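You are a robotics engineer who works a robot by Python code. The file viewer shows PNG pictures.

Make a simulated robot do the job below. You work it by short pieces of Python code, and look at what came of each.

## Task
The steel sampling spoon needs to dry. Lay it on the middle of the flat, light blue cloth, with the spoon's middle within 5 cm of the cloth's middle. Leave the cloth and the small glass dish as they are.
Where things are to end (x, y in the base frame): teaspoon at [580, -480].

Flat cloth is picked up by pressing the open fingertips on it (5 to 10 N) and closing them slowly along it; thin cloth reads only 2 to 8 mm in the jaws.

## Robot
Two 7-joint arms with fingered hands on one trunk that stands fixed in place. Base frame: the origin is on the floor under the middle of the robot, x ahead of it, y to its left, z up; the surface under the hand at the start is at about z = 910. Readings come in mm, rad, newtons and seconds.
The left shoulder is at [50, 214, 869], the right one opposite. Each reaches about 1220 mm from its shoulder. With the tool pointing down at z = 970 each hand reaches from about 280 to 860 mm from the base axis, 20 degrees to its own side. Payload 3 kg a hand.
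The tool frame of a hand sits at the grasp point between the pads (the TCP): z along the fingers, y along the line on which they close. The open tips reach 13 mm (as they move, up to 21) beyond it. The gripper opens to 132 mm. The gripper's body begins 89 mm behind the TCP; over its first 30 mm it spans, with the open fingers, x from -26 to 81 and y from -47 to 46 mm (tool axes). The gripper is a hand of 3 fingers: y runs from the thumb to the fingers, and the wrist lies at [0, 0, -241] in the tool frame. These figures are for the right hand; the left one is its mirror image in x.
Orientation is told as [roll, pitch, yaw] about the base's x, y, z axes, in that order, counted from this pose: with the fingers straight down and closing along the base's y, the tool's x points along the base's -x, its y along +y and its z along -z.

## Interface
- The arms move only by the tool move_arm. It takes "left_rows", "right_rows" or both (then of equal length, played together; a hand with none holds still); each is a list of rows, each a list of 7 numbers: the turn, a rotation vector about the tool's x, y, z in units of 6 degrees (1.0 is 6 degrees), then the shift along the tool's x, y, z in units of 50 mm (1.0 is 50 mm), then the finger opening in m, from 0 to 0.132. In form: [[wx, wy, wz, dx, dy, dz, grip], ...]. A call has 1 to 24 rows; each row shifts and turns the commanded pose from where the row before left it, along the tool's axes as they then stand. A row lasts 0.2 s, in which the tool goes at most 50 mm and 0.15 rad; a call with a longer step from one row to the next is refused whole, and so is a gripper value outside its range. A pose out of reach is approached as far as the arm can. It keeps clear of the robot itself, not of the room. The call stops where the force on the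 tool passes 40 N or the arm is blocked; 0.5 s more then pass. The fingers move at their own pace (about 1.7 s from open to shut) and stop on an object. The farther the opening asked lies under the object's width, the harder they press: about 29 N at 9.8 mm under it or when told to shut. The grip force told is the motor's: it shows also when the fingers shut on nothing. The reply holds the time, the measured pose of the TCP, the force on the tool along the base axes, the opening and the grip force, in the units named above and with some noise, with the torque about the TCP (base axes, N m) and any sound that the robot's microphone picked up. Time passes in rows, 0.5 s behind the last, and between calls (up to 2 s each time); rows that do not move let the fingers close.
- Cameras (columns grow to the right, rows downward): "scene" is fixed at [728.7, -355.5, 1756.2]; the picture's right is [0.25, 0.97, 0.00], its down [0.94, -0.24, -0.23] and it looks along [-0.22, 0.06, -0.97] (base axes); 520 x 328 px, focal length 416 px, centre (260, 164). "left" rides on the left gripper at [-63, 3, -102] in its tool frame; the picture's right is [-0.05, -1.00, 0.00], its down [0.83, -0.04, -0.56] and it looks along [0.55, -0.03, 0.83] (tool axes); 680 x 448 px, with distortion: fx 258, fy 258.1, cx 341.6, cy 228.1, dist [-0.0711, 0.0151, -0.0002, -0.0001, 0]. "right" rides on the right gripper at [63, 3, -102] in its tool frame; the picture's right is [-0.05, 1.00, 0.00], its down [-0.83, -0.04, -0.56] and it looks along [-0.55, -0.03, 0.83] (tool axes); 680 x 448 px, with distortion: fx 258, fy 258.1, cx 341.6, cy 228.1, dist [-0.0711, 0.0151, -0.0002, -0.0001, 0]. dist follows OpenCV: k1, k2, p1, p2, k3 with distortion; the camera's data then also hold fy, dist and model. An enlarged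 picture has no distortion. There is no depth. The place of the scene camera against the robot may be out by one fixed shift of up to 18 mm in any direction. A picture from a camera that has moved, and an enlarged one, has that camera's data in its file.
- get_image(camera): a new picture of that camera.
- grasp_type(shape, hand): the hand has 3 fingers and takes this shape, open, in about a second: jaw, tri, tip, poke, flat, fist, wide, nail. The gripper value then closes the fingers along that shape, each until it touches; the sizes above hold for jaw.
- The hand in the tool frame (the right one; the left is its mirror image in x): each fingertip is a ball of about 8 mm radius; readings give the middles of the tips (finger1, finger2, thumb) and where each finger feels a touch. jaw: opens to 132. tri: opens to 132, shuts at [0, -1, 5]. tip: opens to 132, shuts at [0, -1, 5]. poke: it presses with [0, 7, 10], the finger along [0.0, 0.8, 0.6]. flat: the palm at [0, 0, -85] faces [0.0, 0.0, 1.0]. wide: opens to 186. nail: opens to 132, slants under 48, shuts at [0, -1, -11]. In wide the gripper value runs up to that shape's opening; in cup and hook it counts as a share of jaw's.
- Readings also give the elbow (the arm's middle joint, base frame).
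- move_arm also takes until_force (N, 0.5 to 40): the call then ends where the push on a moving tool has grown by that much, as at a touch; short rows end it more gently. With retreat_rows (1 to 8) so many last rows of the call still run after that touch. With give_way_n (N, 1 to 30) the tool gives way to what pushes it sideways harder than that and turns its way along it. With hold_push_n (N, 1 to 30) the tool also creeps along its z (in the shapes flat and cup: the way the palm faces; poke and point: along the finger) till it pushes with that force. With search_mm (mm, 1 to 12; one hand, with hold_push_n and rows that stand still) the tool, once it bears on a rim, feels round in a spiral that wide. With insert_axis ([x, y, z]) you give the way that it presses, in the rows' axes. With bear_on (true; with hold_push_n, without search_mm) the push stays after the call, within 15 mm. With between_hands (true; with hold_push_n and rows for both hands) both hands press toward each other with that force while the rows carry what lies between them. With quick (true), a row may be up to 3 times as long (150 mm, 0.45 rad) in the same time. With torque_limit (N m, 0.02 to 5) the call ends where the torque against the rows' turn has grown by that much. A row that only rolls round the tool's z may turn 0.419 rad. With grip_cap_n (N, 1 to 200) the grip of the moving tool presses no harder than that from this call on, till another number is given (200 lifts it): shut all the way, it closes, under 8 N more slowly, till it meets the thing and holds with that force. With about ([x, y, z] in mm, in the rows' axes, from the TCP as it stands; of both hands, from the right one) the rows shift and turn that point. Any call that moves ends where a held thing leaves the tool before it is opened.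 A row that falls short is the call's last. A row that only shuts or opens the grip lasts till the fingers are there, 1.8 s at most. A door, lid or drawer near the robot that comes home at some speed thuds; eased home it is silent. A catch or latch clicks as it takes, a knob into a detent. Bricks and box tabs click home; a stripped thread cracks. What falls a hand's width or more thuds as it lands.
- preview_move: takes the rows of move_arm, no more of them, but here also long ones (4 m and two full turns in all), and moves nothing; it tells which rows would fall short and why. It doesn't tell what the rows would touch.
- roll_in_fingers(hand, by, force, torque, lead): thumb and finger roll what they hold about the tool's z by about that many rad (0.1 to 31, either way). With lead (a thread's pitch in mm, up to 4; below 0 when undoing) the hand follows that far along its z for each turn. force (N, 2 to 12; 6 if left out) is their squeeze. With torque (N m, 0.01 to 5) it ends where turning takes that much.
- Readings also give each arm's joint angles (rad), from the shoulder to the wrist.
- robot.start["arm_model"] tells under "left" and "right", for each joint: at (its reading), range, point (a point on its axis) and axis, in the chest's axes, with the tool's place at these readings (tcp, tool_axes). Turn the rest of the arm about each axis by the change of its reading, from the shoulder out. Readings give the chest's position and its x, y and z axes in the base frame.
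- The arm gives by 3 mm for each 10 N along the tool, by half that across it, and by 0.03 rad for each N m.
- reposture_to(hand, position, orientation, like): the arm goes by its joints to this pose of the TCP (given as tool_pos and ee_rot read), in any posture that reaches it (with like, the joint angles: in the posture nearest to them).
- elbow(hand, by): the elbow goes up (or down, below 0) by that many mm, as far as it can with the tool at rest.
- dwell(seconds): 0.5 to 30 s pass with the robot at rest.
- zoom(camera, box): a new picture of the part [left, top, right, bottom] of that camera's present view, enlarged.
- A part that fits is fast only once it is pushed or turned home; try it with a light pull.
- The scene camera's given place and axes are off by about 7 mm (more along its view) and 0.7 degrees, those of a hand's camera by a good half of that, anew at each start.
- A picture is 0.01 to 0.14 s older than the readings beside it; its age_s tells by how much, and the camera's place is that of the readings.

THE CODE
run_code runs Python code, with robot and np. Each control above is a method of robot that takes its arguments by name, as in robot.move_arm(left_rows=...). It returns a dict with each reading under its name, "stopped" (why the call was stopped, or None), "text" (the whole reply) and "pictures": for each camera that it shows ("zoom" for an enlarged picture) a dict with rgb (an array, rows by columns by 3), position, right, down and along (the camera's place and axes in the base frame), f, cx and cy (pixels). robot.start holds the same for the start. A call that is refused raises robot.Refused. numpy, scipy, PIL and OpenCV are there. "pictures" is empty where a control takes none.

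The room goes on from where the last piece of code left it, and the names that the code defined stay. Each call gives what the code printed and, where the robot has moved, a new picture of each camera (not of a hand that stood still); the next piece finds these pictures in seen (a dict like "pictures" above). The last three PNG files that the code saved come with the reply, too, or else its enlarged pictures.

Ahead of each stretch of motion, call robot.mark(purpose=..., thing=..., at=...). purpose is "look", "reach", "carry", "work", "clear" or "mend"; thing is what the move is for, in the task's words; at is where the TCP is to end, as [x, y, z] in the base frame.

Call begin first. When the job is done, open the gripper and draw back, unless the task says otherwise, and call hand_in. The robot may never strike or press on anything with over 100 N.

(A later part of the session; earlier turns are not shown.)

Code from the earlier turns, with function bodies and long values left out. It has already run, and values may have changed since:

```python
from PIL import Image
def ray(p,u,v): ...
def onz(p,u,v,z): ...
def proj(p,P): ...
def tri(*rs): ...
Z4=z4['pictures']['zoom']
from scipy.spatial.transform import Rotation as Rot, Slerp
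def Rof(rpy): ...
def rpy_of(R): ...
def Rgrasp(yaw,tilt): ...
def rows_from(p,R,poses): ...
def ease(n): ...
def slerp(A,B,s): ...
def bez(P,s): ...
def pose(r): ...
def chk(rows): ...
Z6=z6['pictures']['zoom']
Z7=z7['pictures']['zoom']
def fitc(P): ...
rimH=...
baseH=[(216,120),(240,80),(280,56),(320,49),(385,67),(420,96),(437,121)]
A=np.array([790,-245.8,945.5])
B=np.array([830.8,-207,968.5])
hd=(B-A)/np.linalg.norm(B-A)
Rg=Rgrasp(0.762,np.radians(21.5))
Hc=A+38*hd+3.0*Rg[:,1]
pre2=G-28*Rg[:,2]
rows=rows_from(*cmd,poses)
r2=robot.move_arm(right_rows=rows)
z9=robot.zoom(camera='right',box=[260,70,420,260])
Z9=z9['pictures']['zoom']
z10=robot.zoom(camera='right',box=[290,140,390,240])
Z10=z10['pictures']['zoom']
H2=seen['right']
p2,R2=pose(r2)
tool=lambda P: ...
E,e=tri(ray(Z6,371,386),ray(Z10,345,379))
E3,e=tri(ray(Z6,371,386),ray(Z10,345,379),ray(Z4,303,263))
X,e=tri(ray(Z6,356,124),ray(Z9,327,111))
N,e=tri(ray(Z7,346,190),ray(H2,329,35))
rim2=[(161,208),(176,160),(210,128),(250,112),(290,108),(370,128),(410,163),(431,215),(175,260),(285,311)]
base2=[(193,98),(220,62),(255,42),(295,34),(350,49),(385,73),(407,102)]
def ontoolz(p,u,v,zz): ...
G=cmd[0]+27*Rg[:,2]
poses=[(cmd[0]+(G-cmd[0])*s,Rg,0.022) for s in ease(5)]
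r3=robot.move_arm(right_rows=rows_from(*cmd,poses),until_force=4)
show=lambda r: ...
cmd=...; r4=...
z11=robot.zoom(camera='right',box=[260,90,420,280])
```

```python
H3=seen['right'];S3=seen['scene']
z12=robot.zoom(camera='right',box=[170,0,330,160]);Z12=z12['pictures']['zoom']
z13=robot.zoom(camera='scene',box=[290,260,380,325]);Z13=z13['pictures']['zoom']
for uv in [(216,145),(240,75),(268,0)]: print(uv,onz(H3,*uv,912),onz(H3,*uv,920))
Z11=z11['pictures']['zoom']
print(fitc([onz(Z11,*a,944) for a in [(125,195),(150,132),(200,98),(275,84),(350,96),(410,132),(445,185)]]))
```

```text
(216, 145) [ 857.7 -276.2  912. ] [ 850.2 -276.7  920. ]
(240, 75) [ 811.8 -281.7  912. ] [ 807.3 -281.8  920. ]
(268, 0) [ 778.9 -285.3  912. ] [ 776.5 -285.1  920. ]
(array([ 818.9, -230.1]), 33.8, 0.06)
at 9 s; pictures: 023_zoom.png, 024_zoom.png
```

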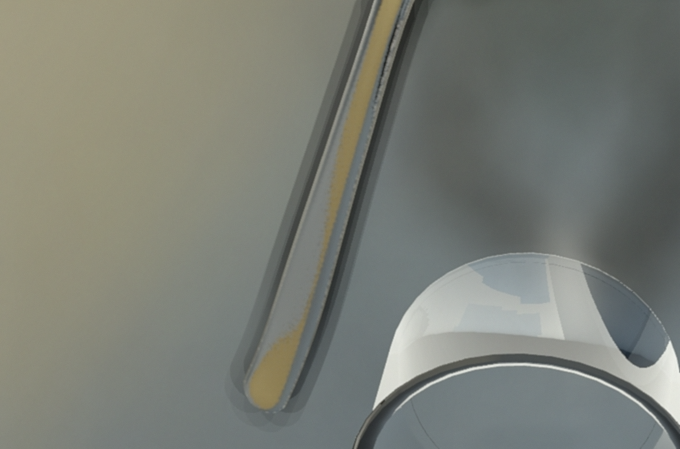

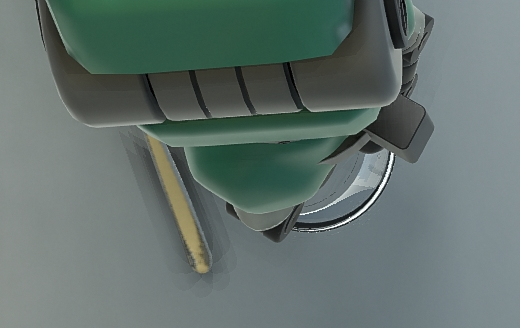

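```python
cmd=pose(r4)
Rn=Rgrasp(0.115,0.0);pre3=np.array([764,-287,992.])
poses=[(bez([cmd[0],cmd[0]+[-10,-10,40],pre3],s),slerp(cmd[1],Rn,s),0.05*s) for s in ease(9)]
rows=rows_from(*cmd,poses);print(chk(rows))
pv=robot.preview_move(right_rows=rows+rows_from(pre3,Rn,[(pre3-[0,0,78],Rn,0.02)]))['text'];print(pv)
if 'every row is in reach' in pv:
    robot.mark(purpose='mend',thing='steel sampling spoon',at=[float(a) for a in pre3])
    r5=robot.move_arm(right_rows=rows);show(r5)
    cmd=(pre3.copy(),Rn.copy())
    r6=robot.grasp_type(shape='nail',hand='right');show(r6)
    z14=robot.zoom(camera='right',box=[250,10,430,250]);Z14=z14['pictures']['zoom']
```

```text
(np.float64(0.12949570767046287), np.float64(16.844424158759676))
every row is in reach
right fingertips at the last pose, as now bent (base frame): [[750.0, -285.0, 911.0], [774.0, -283.0, 911.0], [763.0, -290.0, 913.0]]
{'stopped': None, 'clock': 11.6, 'right_tool_pos': [760.6, -287.0, 994.5], 'right_ee_rot': [0.001, 0.0, 0.115], 'right_force': [0.2, -0.2, -0.4], 'right_ft_torque': [0.0, -0.03, -0.05], 'right_opening': 48.2, 'right_grip_force': 0.0, 'right_shape': 'jaw', 'right_fingertips': [[11.7, 33.0, 5.1], [-12.2, 32.2, 4.9], [0.1, -33.4, 4.1]], 'right_joint angles': [0.138, 0.321, -0.021, 0.105, 0.028, 0.585, -1.784], 'right_elbow': [513.4, -263.0, 1301.9], "right joints allow a turn about the tool's z of": [4.887, -1.222]}
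{'stopped': None, 'clock': 12.5, 'right_tool_pos': [760.5, -286.9, 994.2], 'right_ee_rot': [0.003, 0.0, 0.115], 'right_force': [0.8, 0.5, 0.3], 'right_ft_torque': [0.0, -0.01, -0.01], 'right_opening': 131.0, 'right_grip_force': 0.2, 'right_shape': 'nail', 'right_fingertips': [[12.3, 73.4, 6.3], [-11.9, 70.9, 5.1], [-0.2, -73.9, 4.7]], 'right_joint angles': [0.138, 0.323, -0.023, 0.105, 0.028, 0.585, -1.784], 'right_elbow': [513.4, -263.0, 1301.9]}
at 13 s; pictures: scene, right, 028_zoom.png
```

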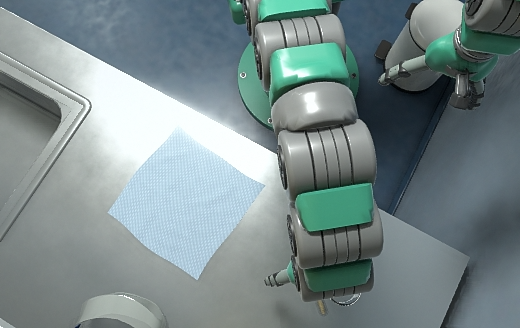

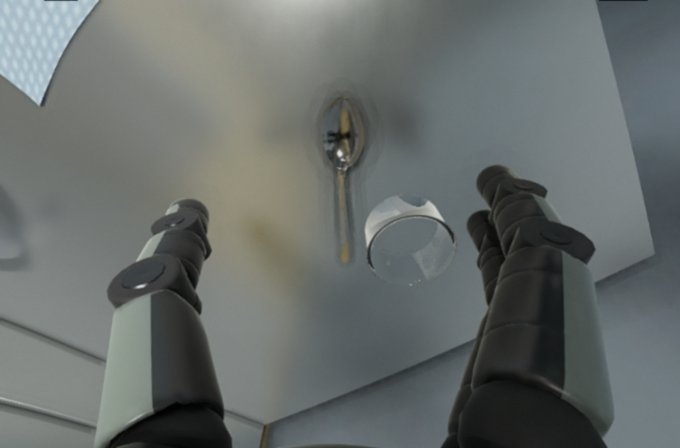

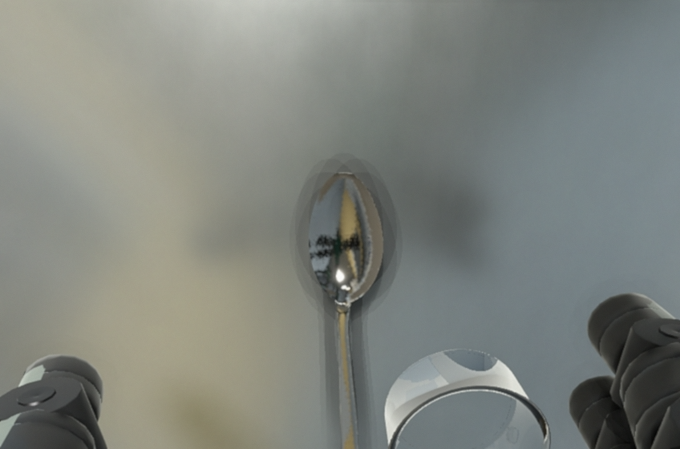

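```python
H4=robot.get_image(camera='right')['pictures']['right']
z15=robot.zoom(camera='right',box=[295,90,395,190]);Z15=z15['pictures']['zoom']
z16=robot.zoom(camera='right',box=[300,160,470,295]);Z16=z16['pictures']['zoom']
Image.fromarray(Z15['rgb']).resize((1360,896),Image.BICUBIC).save('a.png')
Image.fromarray(Z16['rgb']).resize((1360,896),Image.BICUBIC).save('b.png')
```

```text
at 13 s; pictures: a.png, b.png
```

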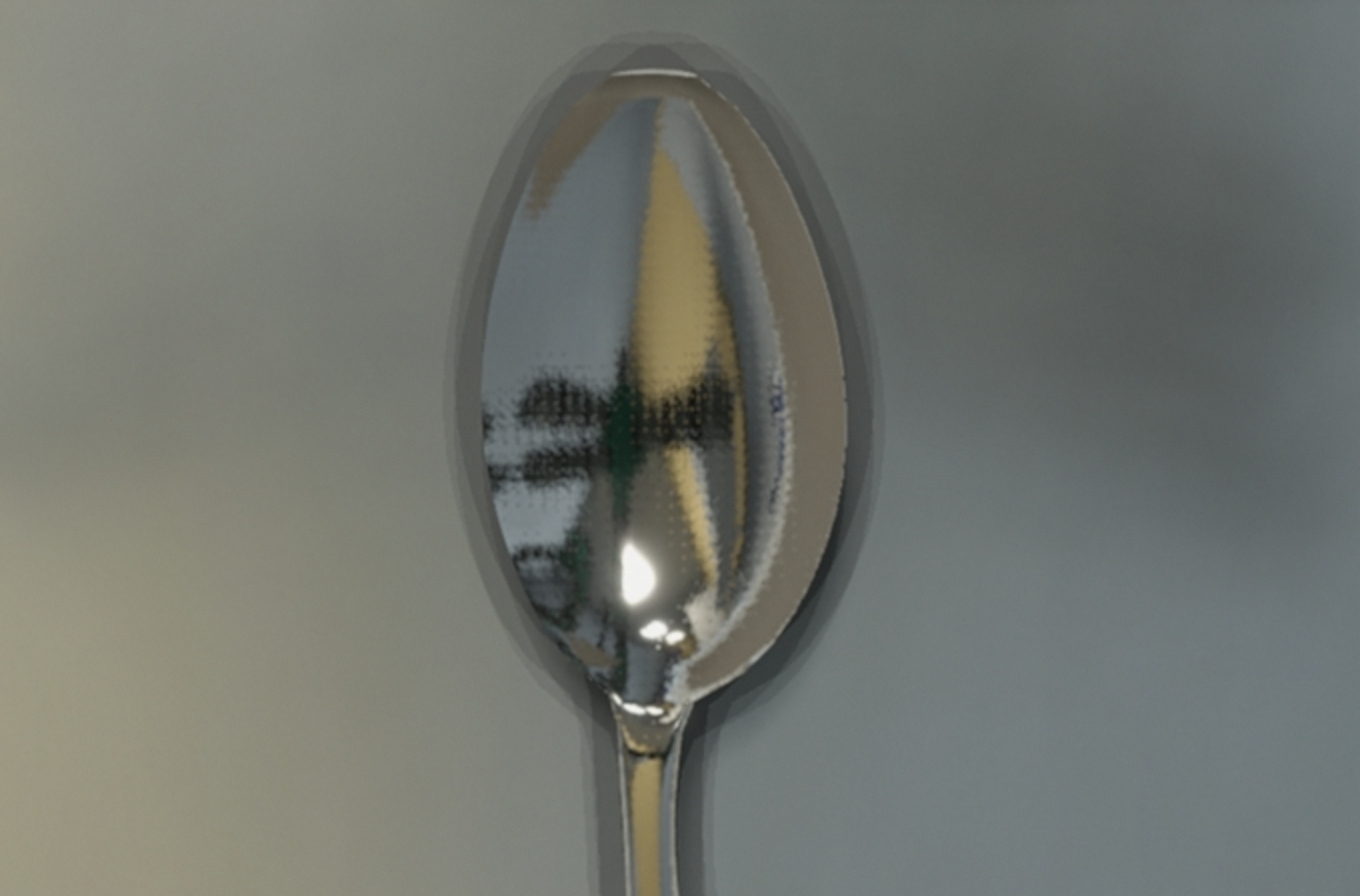

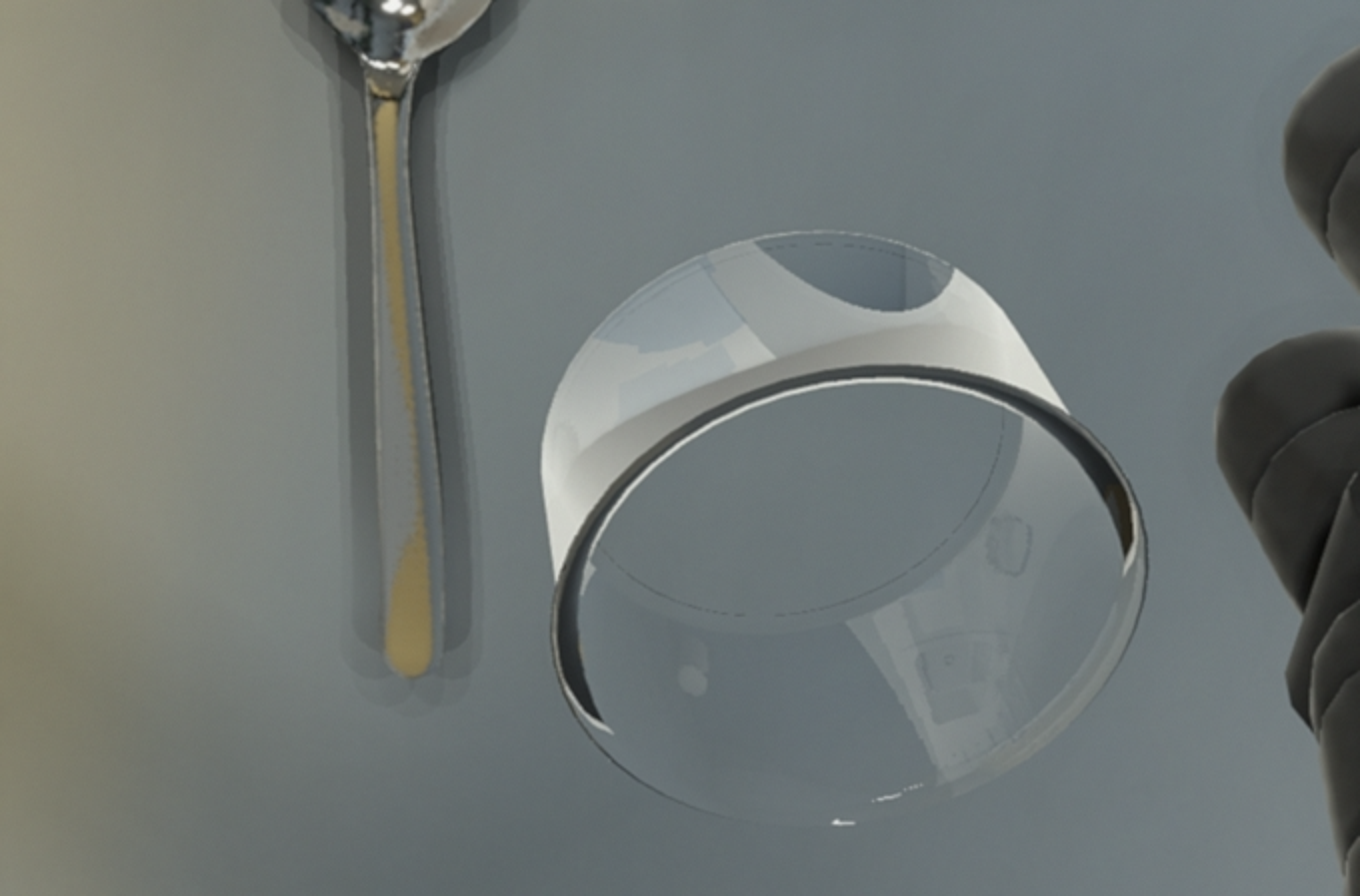

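```python
p4,R4=pose(r6)
t4=lambda P:R4.T@(np.array(P)-p4)
for n,Z,uv in [('tip',Z15,(655,72)),('bowlL',Z15,(482,400)),('bowlR',Z15,(847,420)),('neck',Z15,(650,700)),('n2L',Z15,(622,850)),('n2R',Z15,(677,850)),('hL',Z16,(372,250)),('hR',Z16,(415,250)),('h2L',Z16,(377,450)),('h2R',Z16,(438,450)),('end',Z16,(412,680))]:
    print(n,[ (onz(Z,uv[0]/2,uv[1]/2,h).round(1).tolist(),t4(onz(Z,uv[0]/2,uv[1]/2,h))[:2].round(1).tolist()) for h in (912,918)])
base4=[(545,430),(580,345),(660,275),(750,240),(830,231),(910,246),(960,272)]
rim4=[(552,630),(570,550),(640,455),(750,390),(880,364),(1000,383),(1090,430),(1147,550),(1100,680),(850,826),(640,780)]
for h in (907,910,913):
    c=fitc([onz(Z16,a/2,b/2,h) for a,b in base4]);print(h,c,t4([*c[0],h]))
for h in (941,944,947):
    c=fitc([onz(Z16,a/2,b/2,h) for a,b in rim4]);print(h,c,t4([*c[0],h]))
print(tri(ray(Z16,206,340),ray(Z12,266,413)),tri(ray(Z16,206,340),ray(Z13,203,274)))
print(onz(Z13,203,274,912),onz(Z13,155,140,915))
```

```text
tip [([719.8, -289.1, 912.0], [40.7, 2.2]), ([719.1, -289.2, 918.0], [41.4, 2.2])]
bowlL [([743.6, -301.2, 912.0], [18.4, -12.5]), ([742.2, -300.9, 918.0], [19.8, -12.0])]
bowlR [([743.3, -272.4, 912.0], [15.4, 16.1]), ([741.9, -273.0, 918.0], [16.9, 15.7])]
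neck [([767.3, -286.4, 912.0], [-6.8, -0.6]), ([765.0, -286.6, 918.0], [-4.5, -0.5])]
n2L [([781.1, -288.0, 912.0], [-20.3, -3.7]), ([778.4, -288.1, 918.0], [-17.7, -3.5])]
n2R [([780.8, -283.2, 912.0], [-20.6, 1.1]), ([778.1, -283.5, 918.0], [-17.9, 1.2])]
hL [([791.7, -287.0, 912.0], [-31.0, -3.9]), ([788.7, -287.1, 918.0], [-28.0, -3.7])]
hR [([791.4, -281.8, 912.0], [-31.3, 1.3]), ([788.4, -282.1, 918.0], [-28.3, 1.4])]
h2L [([820.8, -284.6, 912.0], [-60.1, -4.9]), ([816.8, -284.9, 918.0], [-56.2, -4.7])]
h2R [([820.3, -276.7, 912.0], [-60.6, 3.1]), ([816.3, -277.1, 918.0], [-56.6, 3.1])]
end [([860.2, -277.2, 912.0], [-100.1, -2.1]), ([854.9, -277.7, 918.0], [-94.9, -1.9])]
907 (array([ 820.8, -229.7]), 32.7, 0.12) [-66.4  49.6  87.3]
910 (array([ 818.8, -230.7]), 32.2, 0.12) [-64.4  48.9  84.3]
913 (array([ 816.9, -231.7]), 31.7, 0.12) [-62.4  48.2  81.3]
941 (array([ 821.8, -229.1]), 34.7, 0.32) [-67.5  50.2  53.4]
944 (array([ 819.4, -230.4]), 34.0, 0.32) [-65.   49.3  50.3]
947 (array([ 817. , -231.6]), 33.3, 0.31) [-62.5  48.3  47.3]
(array([ 884.9, -274.1,  884.2]), [np.float64(0.9708414496113563), np.float64(0.9708414496115609)]) (array([ 856.1, -270.4,  917.9]), [np.float64(7.29608693904705), np.float64(7.2960869390471315)])
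[ 857.5 -262.4  912. ] [ 805.5 -266.7  915. ]
at 13 s; pictures: none, as the robot has not moved
```

```python
pre4=cmd[0]+R4@np.array([-13,1.0,0])+[0,0,-28]
poses=[(cmd[0]+(pre4-cmd[0])*s,Rn,max(0.017,0.131-0.017*(i+1))) for i,s in enumerate(ease(8))]
robot.mark(purpose='mend',thing='steel sampling spoon',at=[float(pre4[0]),float(pre4[1]),912.0])
r7=robot.move_arm(right_rows=rows_from(*cmd,poses));show(r7)
cmd=(pre4.copy(),Rn.copy())
z17=robot.zoom(camera='right',box=[230,100,470,300]);Z17=z17['pictures']['zoom']
```

```text
{'stopped': None, 'clock': 14.6, 'right_tool_pos': [775.5, -285.9, 964.6], 'right_ee_rot': [0.003, 0.0, 0.115], 'right_force': [0.4, -0.6, 0.7], 'right_ft_torque': [0.0, 0.0, -0.02], 'right_opening': 25.3, 'right_grip_force': 0.0, 'right_shape': 'nail', 'right_fingertips': [[12.1, 18.3, -10.3], [-12.4, 16.7, -11.4], [0.1, -25.0, -12.7]], 'right_joint angles': [0.138, 0.34, -0.024, 0.101, 0.028, 0.572, -1.778], 'right_elbow': [526.0, -263.1, 1280.1], "right joints allow a turn about the tool's z of": [4.887, -1.396]}
at 15 s; pictures: scene, right, 034_zoom.png
```

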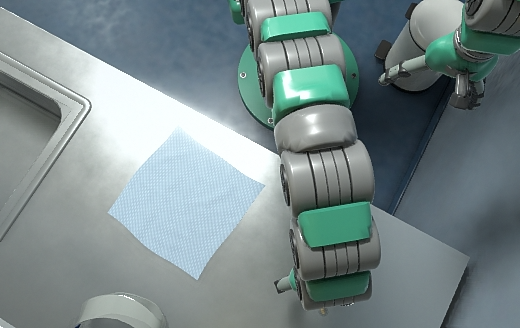

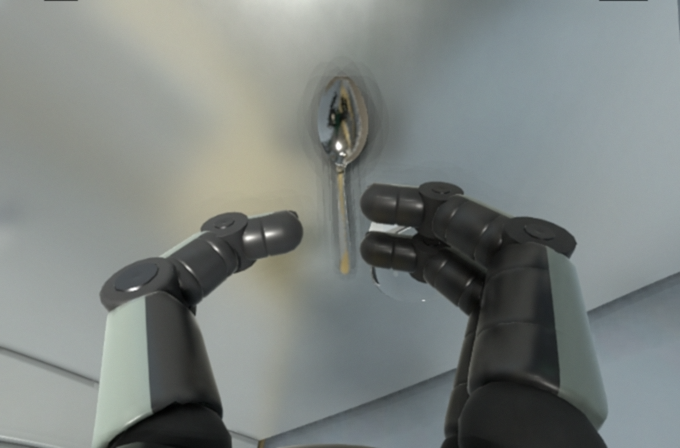

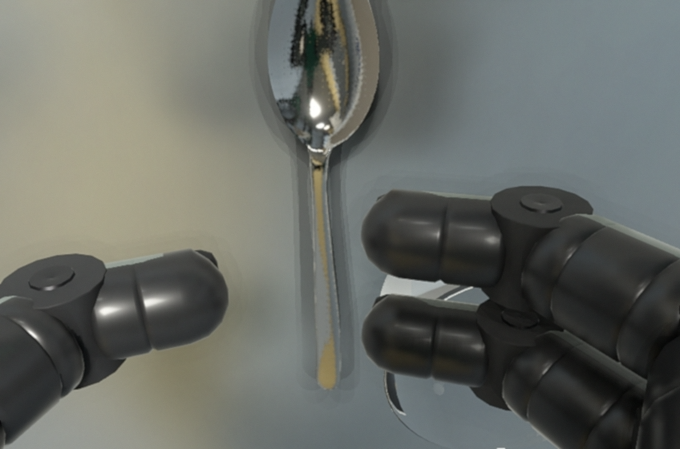

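```python
H5=seen['right'];p5,R5=pose(r7)
t5=lambda P:R5.T@(np.array(P)-p5)
def tray(p,u,v):
    o,d=ray(p,u,v);return t5(o),R5.T@d
a=tray(Z17,541,205);b=tray(Z17,520,320)
print('f1 hub top',tri(a,(b[0]+[24.5,1.6,1.0],b[1])))
def atx(rr,x): return rr[0]+rr[1]*(x-rr[0][0])/rr[1][0]
for w in (9,10,11,12,13):
    print(w,'f1hub',atx(a,12.1+w),'thumb hub',atx(tray(Z17,52,273),w),'thumb hub2',atx(tray(H5,130,278),w+1),'f1 hub2',atx(tray(H5,535,230),13.1+w))
for n,uv in [('neck',(319,150)),('n2L',(310,200)),('n2R',(328,200)),('hL',(311,250)),('hR',(333,250)),('h2L',(313,330)),('h2R',(341,330)),('end',(327,391)),('bL',(268,50)),('bR',(380,55))]:
    P=onz(Z17,*uv,917 if n!='end' else 912);print(n,P,t5(P))
print('dish',t5([819.3,-230.4,944]))
def atz(rr,x): return rr[0]+rr[1]*(x-rr[0][2])/rr[1][2]
print('edges',atz(tray(Z17,228,297),-12.7),atz(tray(Z17,362,232),-10.3),atz(tray(Z17,362,335),-11.4))
z18=robot.zoom(camera='right',box=[265,170,405,275])
```

```text
f1 hub top (array([17.2, 41.2, -9.6]), [np.float64(0.5520589338418149), np.float64(0.5520589338418194)])
9 f1hub [ 21.1  37.5 -17.3] thumb hub [  9.  -49.3 -11.8] thumb hub2 [ 10.  -65.3 -45.7] f1 hub2 [ 22.1  53.8 -45.7]
10 f1hub [ 22.1  36.7 -19.3] thumb hub [ 10.  -48.3 -13.5] thumb hub2 [ 11.  -63.9 -46.7] f1 hub2 [ 23.1  52.6 -47. ]
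11 f1hub [ 23.1  35.8 -21.4] thumb hub [ 11.  -47.3 -15.2] thumb hub2 [ 12.  -62.6 -47.8] f1 hub2 [ 24.1  51.3 -48.4]
12 f1hub [ 24.1  35.  -23.4] thumb hub [ 12.  -46.3 -16.8] thumb hub2 [ 13.  -61.3 -48.8] f1 hub2 [ 25.1  50.1 -49.8]
13 f1hub [ 25.1  34.2 -25.4] thumb hub [ 13.  -45.3 -18.5] thumb hub2 [ 14.  -60.  -49.9] f1 hub2 [ 26.1  48.8 -51.2]
neck [ 766.7 -286.2  917. ] [ 8.8  0.6 47.6]
n2L [ 781.6 -287.8  917. ] [-5.9 -2.8 47.6]
n2R [ 781.3 -282.7  917. ] [-6.1  2.4 47.6]
hL [ 798.1 -286.6  917. ] [-22.3  -3.5  47.6]
hR [ 797.7 -280.   917. ] [-22.7   3.2  47.6]
h2L [ 828.6 -284.3  917. ] [-53.   -4.6  47.6]
h2R [ 828.1 -275.   917. ] [-53.5   4.7  47.6]
end [ 860.9 -277.2  912. ] [-85.8  -1.4  52.6]
bL [ 742.  -300.4  917. ] [ 35.  -10.7  47.6]
bR [ 741.4 -272.6  917. ] [32.4 17.  47.7]
dish [-49.9  50.   20.8]
edges [  2.5 -17.  -12.7] [ 13.9   8.7 -10.3] [ -9.    8.5 -11.4]
at 15 s; pictures: 036_zoom.png
```

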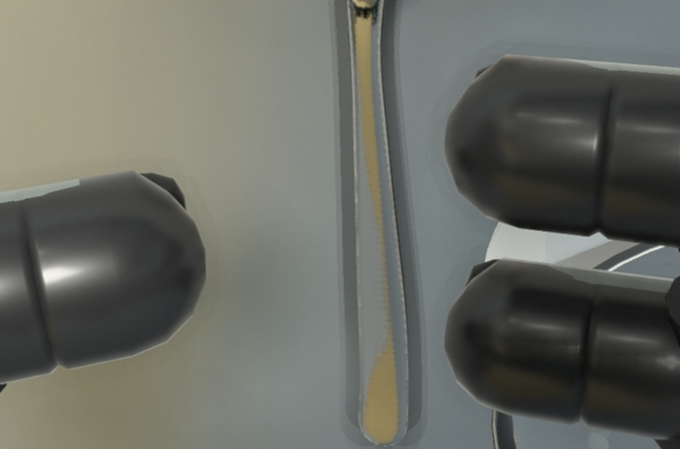

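```python
turn=np.pi-0.12
ss=np.diff(np.r_[0,ease(12)])
rows=[[0,0,float(turn*s/np.radians(6)),0,0,0,0.017] for s in ss]
Rf=cmd[1]@Rot.from_rotvec([0,0,turn]).as_matrix()
pv=robot.preview_move(right_rows=rows+rows_from(cmd[0],Rf,[(cmd[0]+[4,0,-54],Rf,0.017)]))['text'];print(pv,chk(rows))
if 'every row is in reach' in pv:
    robot.mark(purpose='mend',thing='steel sampling spoon',at=[779.5,-286.0,912.0])
    r8=robot.move_arm(right_rows=rows);show(r8)
    cmd=(cmd[0],Rf)
    z19=robot.zoom(camera='right',box=[220,60,460,290]);Z19=z19['pictures']['zoom']
```

```text
every row is in reach
right fingertips at the last pose, as now bent (base frame): [[795.0, -298.0, 922.0], [771.0, -304.0, 922.0], [774.0, -262.0, 923.0]] (np.float64(0.39102286264545116), np.float64(0.0))
{'stopped': None, 'clock': 17.6, 'right_tool_pos': [773.9, -285.7, 964.6], 'right_ee_rot': [-0.001, 0.001, -2.913], 'right_force': [0.3, -0.5, 0.3], 'right_ft_torque': [-0.01, 0.01, 0.01], 'right_opening': 17.1, 'right_grip_force': 0.0, 'right_shape': 'nail', 'right_fingertips': [[11.7, 16.5, -11.2], [-12.4, 16.7, -11.4], [-0.1, -16.9, -12.3]], 'right_joint angles': [-0.19, 0.346, 0.182, 0.079, -0.185, 0.586, 1.178], 'right_elbow': [528.5, -246.3, 1272.6], "right joints allow a turn about the tool's z of": [1.92, -4.363]}
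at 18 s; pictures: scene, right, 039_zoom.png
```

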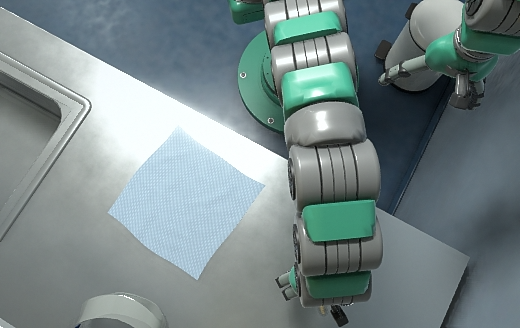

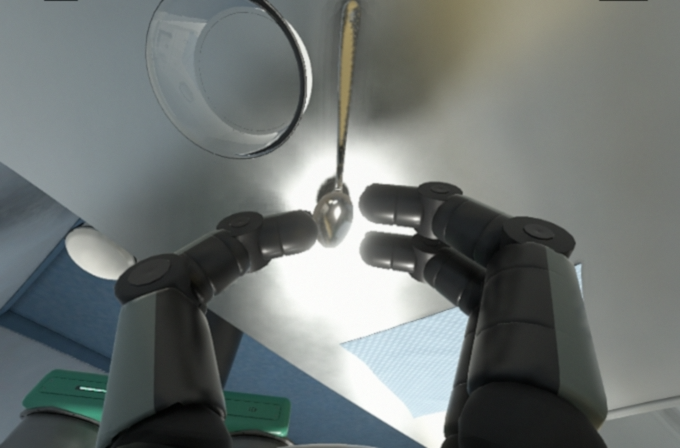

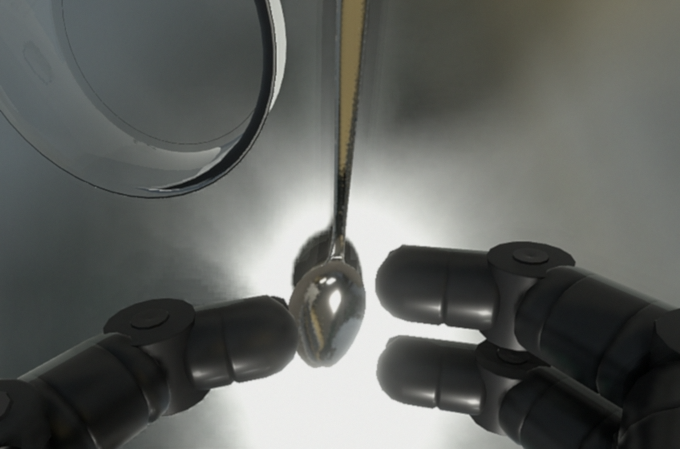

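```python
H6=seen['right'];p6,R6=pose(r8)
t6=lambda P:R6.T@(np.array(P)-p6)
print('neck',tri(ray(Z17,319,150),ray(Z19,336,262)))
print('tip',tri(ray(Z15,327.5,36),ray(Z19,318,367)))
print('end',tri(ray(Z17,327,391),ray(H6,351,0)))
for h in (915,918,921):
    print(h,[t6(onz(Z19,*uv,h))[:2] for uv in [(336,262),(339.5,235),(343,190),(346,130),(349.5,60)]])
    print('  prev',[t6(onz(Z17,*uv,h))[:2] for uv in [(319,150),(319,175),(319,200),(322,250),(327,330)]])
rim6=[(0,112),(50,165),(110,192),(160,198),(210,184),(250,145),(272,95),(275,40),(266,0)]
for h in (941,944,947):
    c=fitc([onz(Z19,*a,h) for a in rim6]);print(h,c,t6([*c[0],h]))
def tray6(p,u,v):
    o,d=ray(p,u,v);return t6(o),R6.T@d
print('edges',atz(tray6(Z19,299,340),-12.3),atz(tray6(Z19,376,282),-11.2),atz(tray6(Z19,377,370),-11.4))
print(t6([819.3,-230.4,944]))
z20=robot.zoom(camera='right',box=[295,150,385,255])
```

```text
neck (array([ 766.4, -285.5,  917.5]), [np.float64(0.7334443054471484), np.float64(0.7334443054471934)])
tip (array([ 719.3, -287.4,  914.9]), [np.float64(1.7691276296592242), np.float64(1.769127629659207)])
end (array([ 863. , -275.7,  909.7]), [np.float64(1.3713778199756277), np.float64(1.371377819975432)])
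915 [array([-8.4, -2.7]), array([ 1.3, -1. ]), array([16.3,  1. ]), array([33.9,  2.7]), array([51.8,  4.5])]
  prev [array([-6.5, -1. ]), array([0.7, 0.2]), array([8.3, 1.5]), array([25. ,  3.3]), array([55.9,  6.7])]
918 [array([-6.9, -2.6]), array([ 2.6, -0.9]), array([17.2,  1. ]), array([34.5,  2.7]), array([52.1,  4.5])]
  prev [array([-7.6, -1.2]), array([-0.5,  0. ]), array([7. , 1.3]), array([23.3,  3.1]), array([53.6,  6.4])]
921 [array([-5.5, -2.4]), array([ 3.8, -0.8]), array([18.2,  1.1]), array([35.1,  2.8]), array([52.3,  4.5])]
  prev [array([-8.6, -1.3]), array([-1.7, -0.2]), array([5.6, 1. ]), array([21.6,  2.8]), array([51.3,  6. ])]
941 (array([ 821.3, -226.4]), 34.8, 0.27) [ 59.6 -47.   23.7]
944 (array([ 821.7, -227.6]), 34.0, 0.26) [ 59.7 -45.8  20.7]
947 (array([ 822. , -228.7]), 33.2, 0.26) [ 59.8 -44.6  17.7]
edges [  2.7  -9.5 -12.3] [ 15.9   7.9 -11.2] [ -7.4   7.8 -11.4]
[ 56.7 -43.6  20.7]
at 18 s; pictures: 041_zoom.png
```

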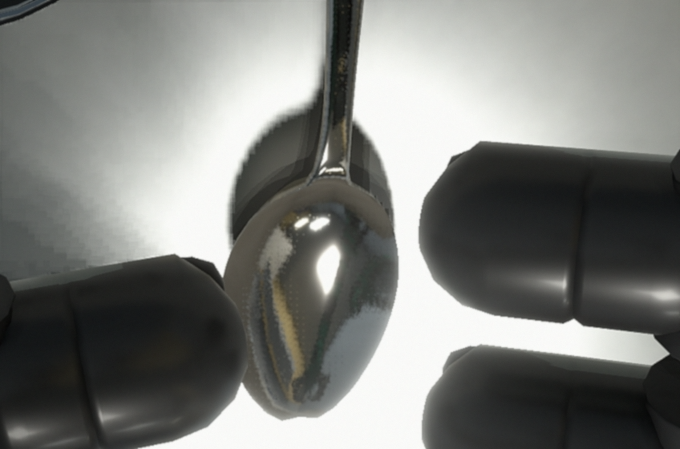

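```python
T=p6+R6@np.array([8,0.6,0]);print(T)
robot.mark(purpose='mend',thing='steel sampling spoon',at=[float(T[0]),float(T[1]),909.0])
q=cmd[0]+np.r_[(T-p6)[:2]*0.8,-20]
r9=robot.move_arm(right_rows=rows_from(*cmd,[(cmd[0]+(q-cmd[0])*s,Rf,0.017) for s in ease(3)]));show(r9)
cmd=(q,Rf)
e=(T-np.array(r9['right_tool_pos']))[:2];print('err',e)
zs=[940,935,930,925,920,916,913,911,909,907,905,903]
poses=[(np.r_[q[:2]+e*min(1,(i+1)/2),zq],Rf,0.017) for i,zq in enumerate(zs)]
r10=robot.move_arm(right_rows=rows_from(*cmd,poses),until_force=3);print(r10['text'])
z21=robot.zoom(camera='right',box=[250,110,430,290]);Z21=z21['pictures']['zoom']
```

```text
[ 781.8 -284.5  964.6]
{'stopped': None, 'clock': 18.5, 'right_tool_pos': [779.6, -282.8, 945.5], 'right_ee_rot': [-0.001, -0.002, -2.909], 'right_force': [-0.6, -0.5, -0.3], 'right_ft_torque': [-0.01, 0.01, 0.03], 'right_opening': 17.1, 'right_grip_force': 0.1, 'right_shape': 'nail', 'right_fingertips': [[11.7, 16.5, -11.2], [-12.4, 16.7, -11.4], [-0.1, -16.9, -12.3]], 'right_joint angles': [-0.192, 0.356, 0.183, 0.077, -0.175, 0.578, 1.175], 'right_elbow': [533.6, -243.6, 1262.4], "right joints allow a turn about the tool's z of": [1.92, -4.363]}
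err [ 2.2 -1.7]
clock: 21.6
left_tool_pos: [532.4, -21.2, 1100.7]
left_ee_rot: [0.0, 0.0, -0.488]
left_force: [-0.3, 0.4, 0.3]
left_ft_torque: [-0.01, -0.01, -0.01]
left_opening: 132.0
left_grip_force: 0.1
left_shape: jaw
left_fingertips: [[-11.6, 74.2, 4.7], [12.4, 74.4, 5.6], [-0.5, -75.5, 4.1]]
left_joint angles: [-0.384, 0.124, -0.047, 0.293, 0.089, 0.532, 1.504]
left_elbow: [307.8, 79.4, 1441.1]
right_tool_pos: [783.6, -283.3, 905.9]
right_ee_rot: [-0.001, 0.0, -2.909]
right_force: [0.4, -0.3, 0.3]
right_ft_torque: [-0.02, -0.01, 0.01]
right_opening: 17.2
right_grip_force: 0.1
right_shape: nail
right_fingertips: [[11.7, 16.5, -11.2], [-12.4, 16.7, -11.4], [-0.1, -16.9, -12.3]]
right_touch: [-, -, [-0.3, -17.0, -3.1]]
right_joint angles: [-0.194, 0.36, 0.192, 0.101, -0.176, 0.541, 1.18]
right_elbow: [540.1, -244.8, 1241.8]
right joints allow a turn about the tool's z of: [1.92, -4.363]
chest position: [-0.7, 0.9, 953.2]
chest axes: [[1.0, 0.0, 0.0], [0.0, 1.0, 0.0], [0.0, 0.0, 1.0]]
stopped in row 12 (right hand): the force on the tool changed by as much as was asked; the commanded pose now lies on the row's line, as far along as the tool got
at 22 s; pictures: scene, right, 044_zoom.png
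```

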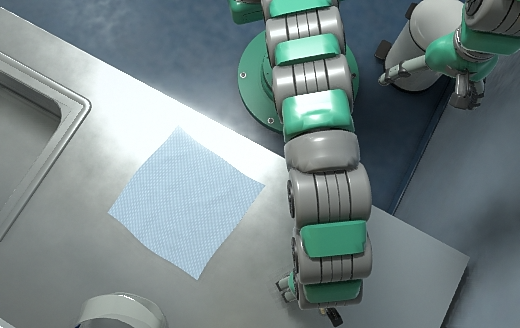

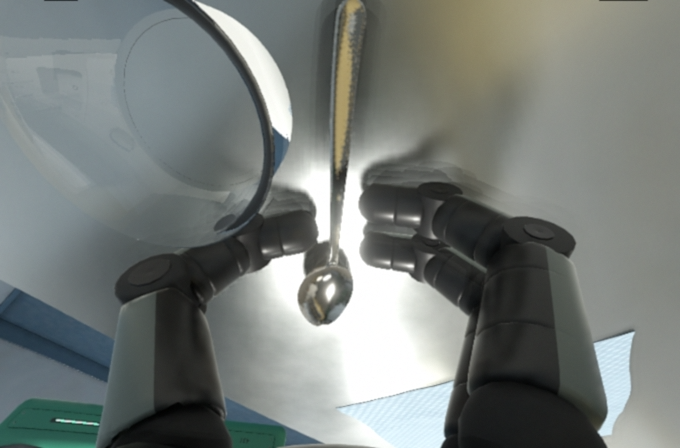

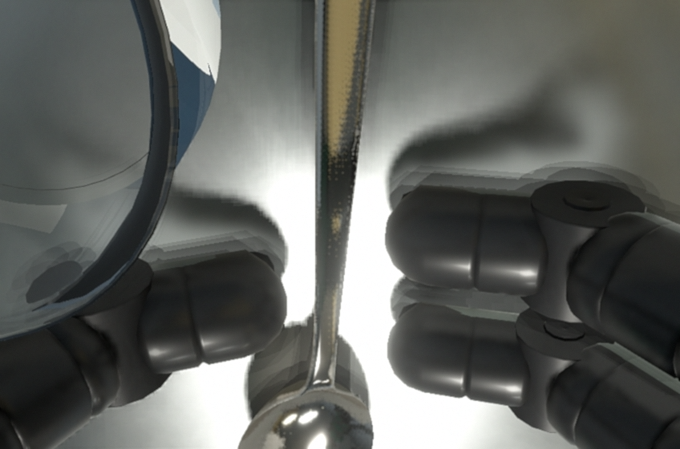

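```python
print('neck',tri(ray(Z17,319,150),ray(Z19,336,262),ray(Z21,322,388)))
robot.mark(purpose='mend',thing='steel sampling spoon',at=[783.6,-283.3,906.0])
r11=robot.move_arm(right_rows=[[0,0,0,0,0,0,0.002]]*3,grip_cap_n=5,hold_push_n=3);show(r11)
print(r11['text'].splitlines()[-2:])
z22=robot.zoom(camera='right',box=[260,130,420,330]);Z22=z22['pictures']['zoom']
```

```text
neck (array([ 766.1, -285.2,  918.9]), [np.float64(1.0398168825086012), np.float64(0.976852851508527), np.float64(0.8808799106197426)])
{'stopped': None, 'clock': 23.1, 'right_tool_pos': [783.0, -285.5, 906.2], 'right_ee_rot': [0.001, 0.0, -2.909], 'right_force': [0.3, -0.8, 1.0], 'right_mean force': [0.05, -0.56, 2.1], 'right_ft_torque': [-0.03, -0.01, 0.01], 'right_opening': 2.8, 'right_grip_force': 5.0, 'right_shape': 'nail', 'right_fingertips': [[12.3, 7.0, -12.7], [-11.8, 7.8, -12.6], [0.3, -9.7, -13.7]], 'right_touch': [[10.5, 5.0, -6.8], [-11.9, 6.2, -7.0], [1.2, -2.3, -18.1]], 'right_joint angles': [-0.194, 0.36, 0.192, 0.103, -0.178, 0.539, 1.18], 'right_elbow': [541.8, -247.6, 1243.7], "right joints allow a turn about the tool's z of": [1.92, -4.363]}
['chest position: [-0.7, 0.9, 953.2]', 'chest axes: [[1.0, 0.0, 0.0], [0.0, 1.0, 0.0], [0.0, 0.0, 1.0]]']
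at 23 s; pictures: scene, right, 047_zoom.png
```

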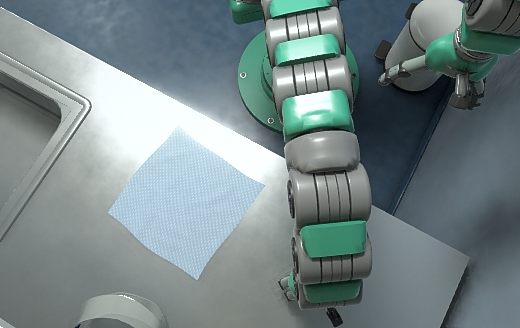

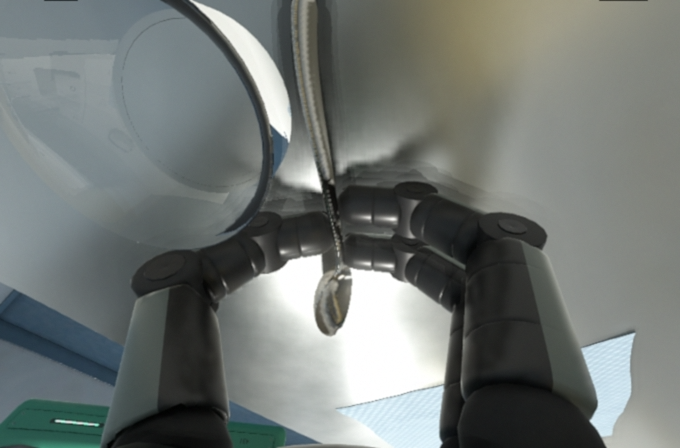

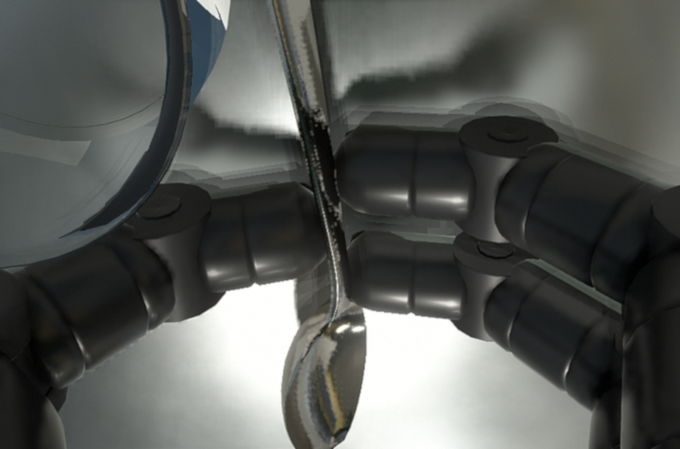

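```python
cmd=pose(r11)
robot.mark(purpose='carry',thing='steel sampling spoon',at=[781.0,-287.5,936.0])
dz=[3,8,15,22,27,30]
poses=[(cmd[0]+[-2*d/30,-2*d/30,d],cmd[1],0.002) for d in dz]
r12=robot.move_arm(right_rows=rows_from(*cmd,poses));show(r12)
cmd=(poses[-1][0],cmd[1])
z23=robot.zoom(camera='right',box=[260,130,420,345]);Z23=z23['pictures']['zoom']
```

```text
{'stopped': None, 'clock': 24.8, 'right_tool_pos': [780.7, -287.8, 934.4], 'right_ee_rot': [-0.001, 0.0, -2.909], 'right_force': [0.5, -0.6, -0.2], 'right_ft_torque': [-0.03, 0.0, -0.01], 'right_opening': 0.0, 'right_grip_force': 4.9, 'right_shape': 'nail', 'right_fingertips': [[12.5, 3.9, -12.1], [-12.1, 4.5, -11.9], [0.6, -6.0, -13.8]], 'right_joint angles': [-0.188, 0.356, 0.187, 0.087, -0.178, 0.565, 1.173], 'right_elbow': [538.8, -246.6, 1257.3], "right joints allow a turn about the tool's z of": [1.92, -4.363]}
at 25 s; pictures: scene, right, 050_zoom.png
```

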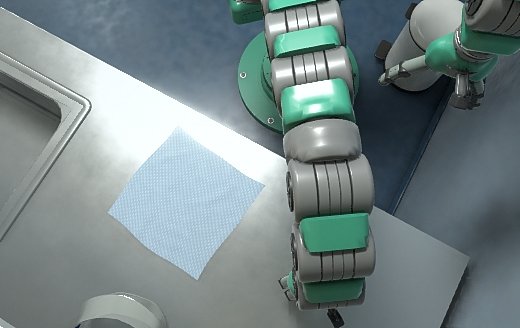

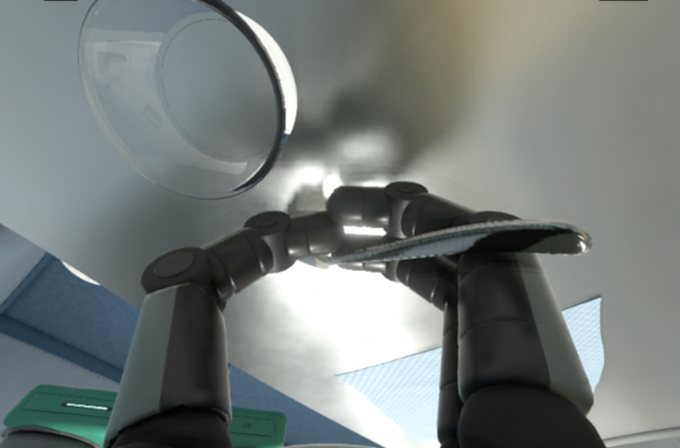

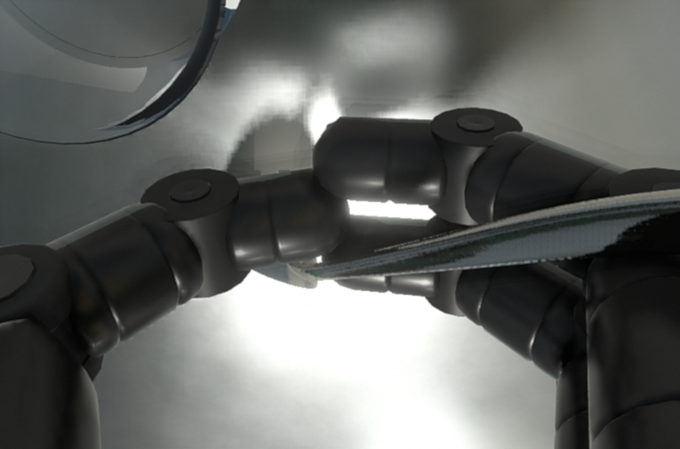

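```python
H7=robot.get_image(camera='right')['pictures']['right']
z24=robot.zoom(camera='right',box=[250,160,420,300]);Z24=z24['pictures']['zoom']
z25=robot.zoom(camera='right',box=[400,160,620,300]);Z25=z25['pictures']['zoom']
z26=robot.zoom(camera='scene',box=[260,250,380,328]);Z26=z26['pictures']['zoom']
L1=robot.get_image(camera='left')['pictures']['left']
Image.fromarray(Z24['rgb']).resize((1360,896),Image.BICUBIC).save('a.png')
Image.fromarray(np.vstack([H7['rgb'],Z25['rgb'][:448]])).save('b.png')
Image.fromarray(Z26['rgb']).resize((1040,656),Image.BICUBIC).save('c.png')
```

```text
at 25 s; pictures: a.png, b.png, c.png
```

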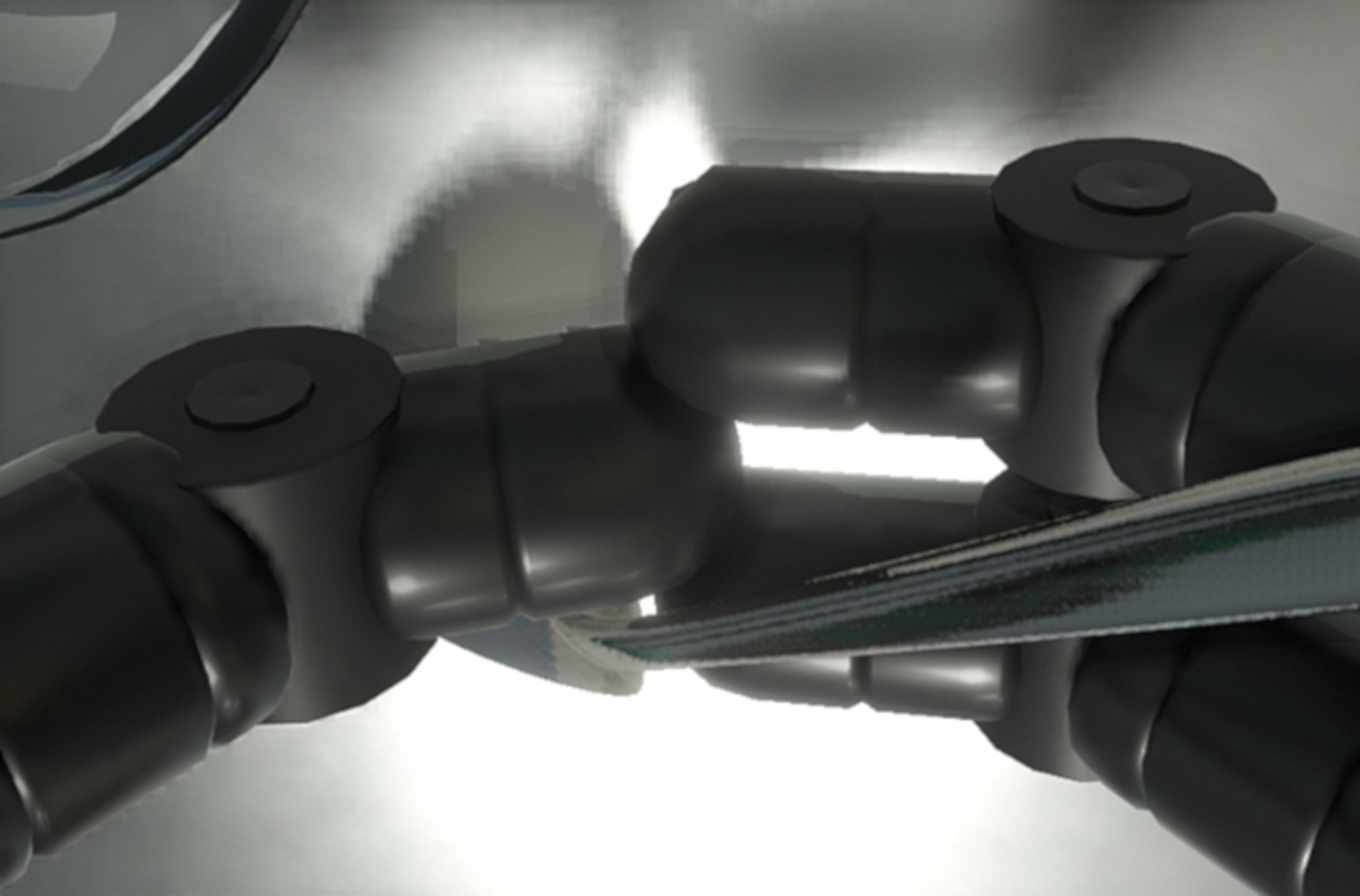

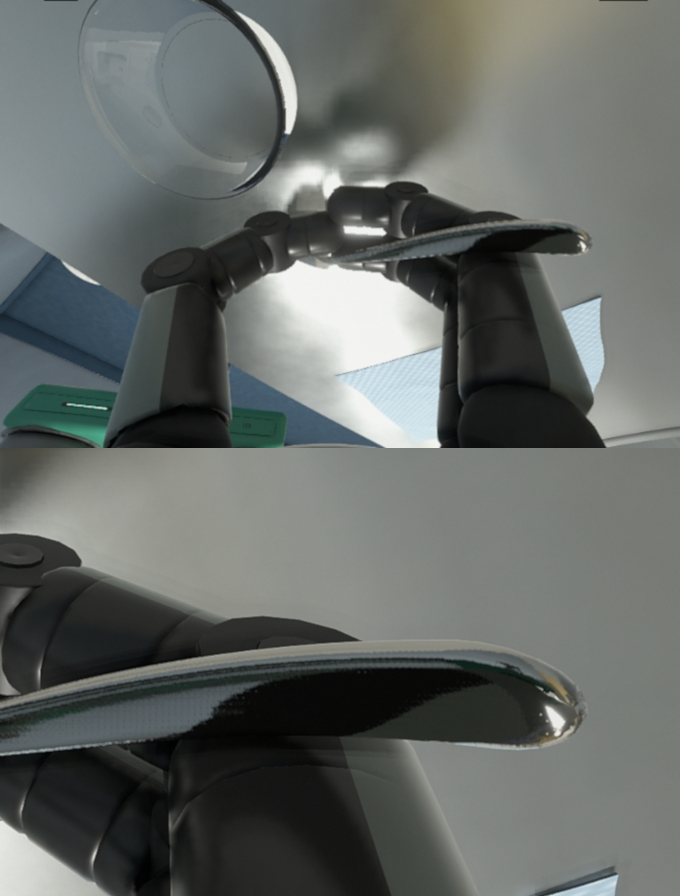

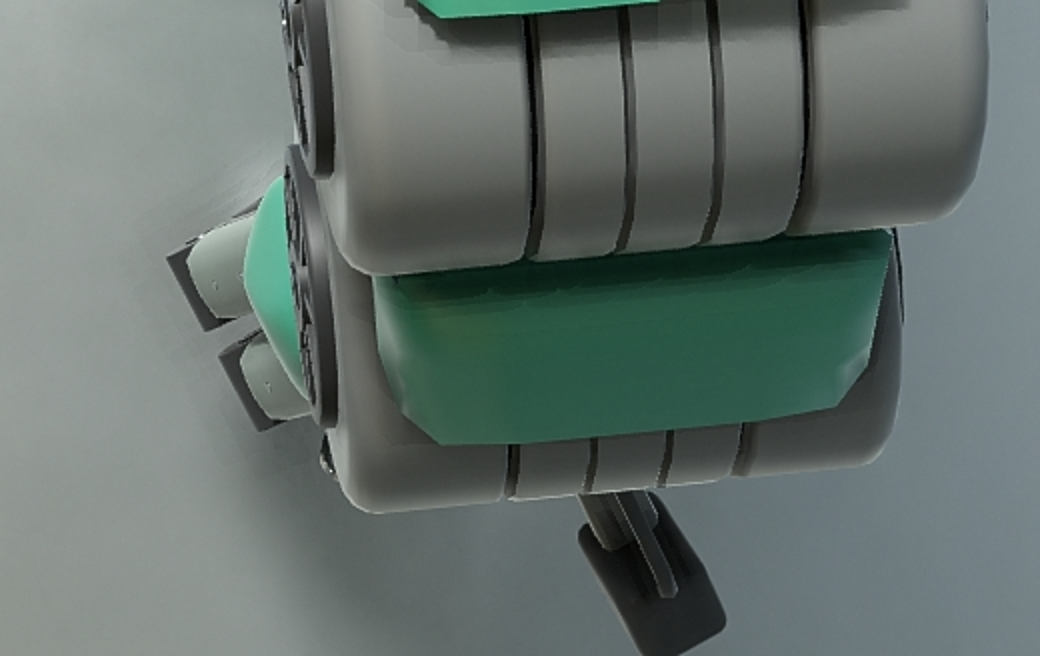

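```python
p7,R7=pose(r12)
t7=lambda P:R7.T@(np.array(P)-p7)
def tray7(p,u,v):
    o,d=ray(p,u,v);return t7(o),R7.T@d
SZ=dict(Z26);SZ['position']=Z26['position']+np.array([4.5,-15.3,0])
E,e=tri(ray(Z25,587,265),ray(SZ,327/2,468/2));print('end',E,e,t7(E))
o,d=tray7(Z25,587,265)
for k in (60,70,80,90): print('end?',k,o+d*k)
o,d=tray7(Z24,575/2,628/2)
for k in (110,115,120,125,130,135): print('neck?',k,o+d*k,np.linalg.norm(o+d*k-t7(E)))
for uv in [(640,693),(442,640)]:
    o,d=tray7(Z24,uv[0]/2,uv[1]/2)
    for k in (130,140,150,160): print('bowl',uv,k,o+d*k)
for uv in [(700,645),(900,610),(1100,570),(1350,530)]:
    o,d=tray7(Z24,uv[0]/2,uv[1]/2);print(uv,[ (o+d*k).round(0).tolist() for k in (80,90,100,110,120)])
o,d=tray7(Z24,520/2,170/2);print('shadow',o+d*(25.4-o[2])/d[2])
o,d=tray7(Z24,370/2,320/2);print('shadow',o+d*(25.4-o[2])/d[2])
```

```text
end [ 823.8 -328.1  998.8] [np.float64(0.3620934192784665), np.float64(0.3620934192786741)] [ 32.7  49.1 -64.5]
end? 60 [ 36.   44.7 -68.1]
end? 70 [ 31.4  51.7 -62.6]
end? 80 [ 26.8  58.7 -57.1]
end? 90 [ 22.2  65.7 -51.6]
neck? 110 [ -7.  -10.3 -17.7] 85.35943814290346
neck? 115 [-10.2 -10.9 -13.9] 89.39481642320877
neck? 120 [-13.4 -11.5 -10.1] 93.52343410400535
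neck? 125 [-16.6 -12.1  -6.3] 97.73347558474153
neck? 130 [-19.8 -12.7  -2.5] 102.01486055051147
neck? 135 [-23.  -13.3   1.3] 106.3589737464937
bowl (640, 693) 130 [-24.   -7.8  -5.6]
bowl (640, 693) 140 [-30.8  -8.6   1.7]
bowl (640, 693) 150 [-37.5  -9.4   9.1]
bowl (640, 693) 160 [-44.2 -10.2  16.4]
bowl (442, 640) 130 [-19.1 -22.9  -4.1]
bowl (442, 640) 140 [-25.4 -24.9   3.4]
bowl (442, 640) 150 [-31.8 -26.9  10.8]
bowl (442, 640) 160 [-38.1 -28.9  18.3]
(700, 645) [[11.0, -1.0, -41.0], [5.0, -1.0, -33.0], [-2.0, -2.0, -26.0], [-9.0, -2.0, -18.0], [-15.0, -2.0, -11.0]]
(900, 610) [[12.0, 9.0, -40.0], [6.0, 10.0, -32.0], [-1.0, 11.0, -25.0], [-7.0, 11.0, -17.0], [-13.0, 12.0, -9.0]]
(1100, 570) [[14.0, 19.0, -40.0], [8.0, 21.0, -32.0], [2.0, 22.0, -25.0], [-4.0, 24.0, -17.0], [-10.0, 26.0, -10.0]]
(1350, 530) [[17.0, 29.0, -42.0], [11.0, 33.0, -34.0], [6.0, 36.0, -27.0], [-0.0, 39.0, -19.0], [-6.0, 43.0, -12.0]]
shadow [  6.9 -16.7  25.4]
shadow [ -6.8 -31.7  25.4]
at 25 s; pictures: none, as the robot has not moved
```

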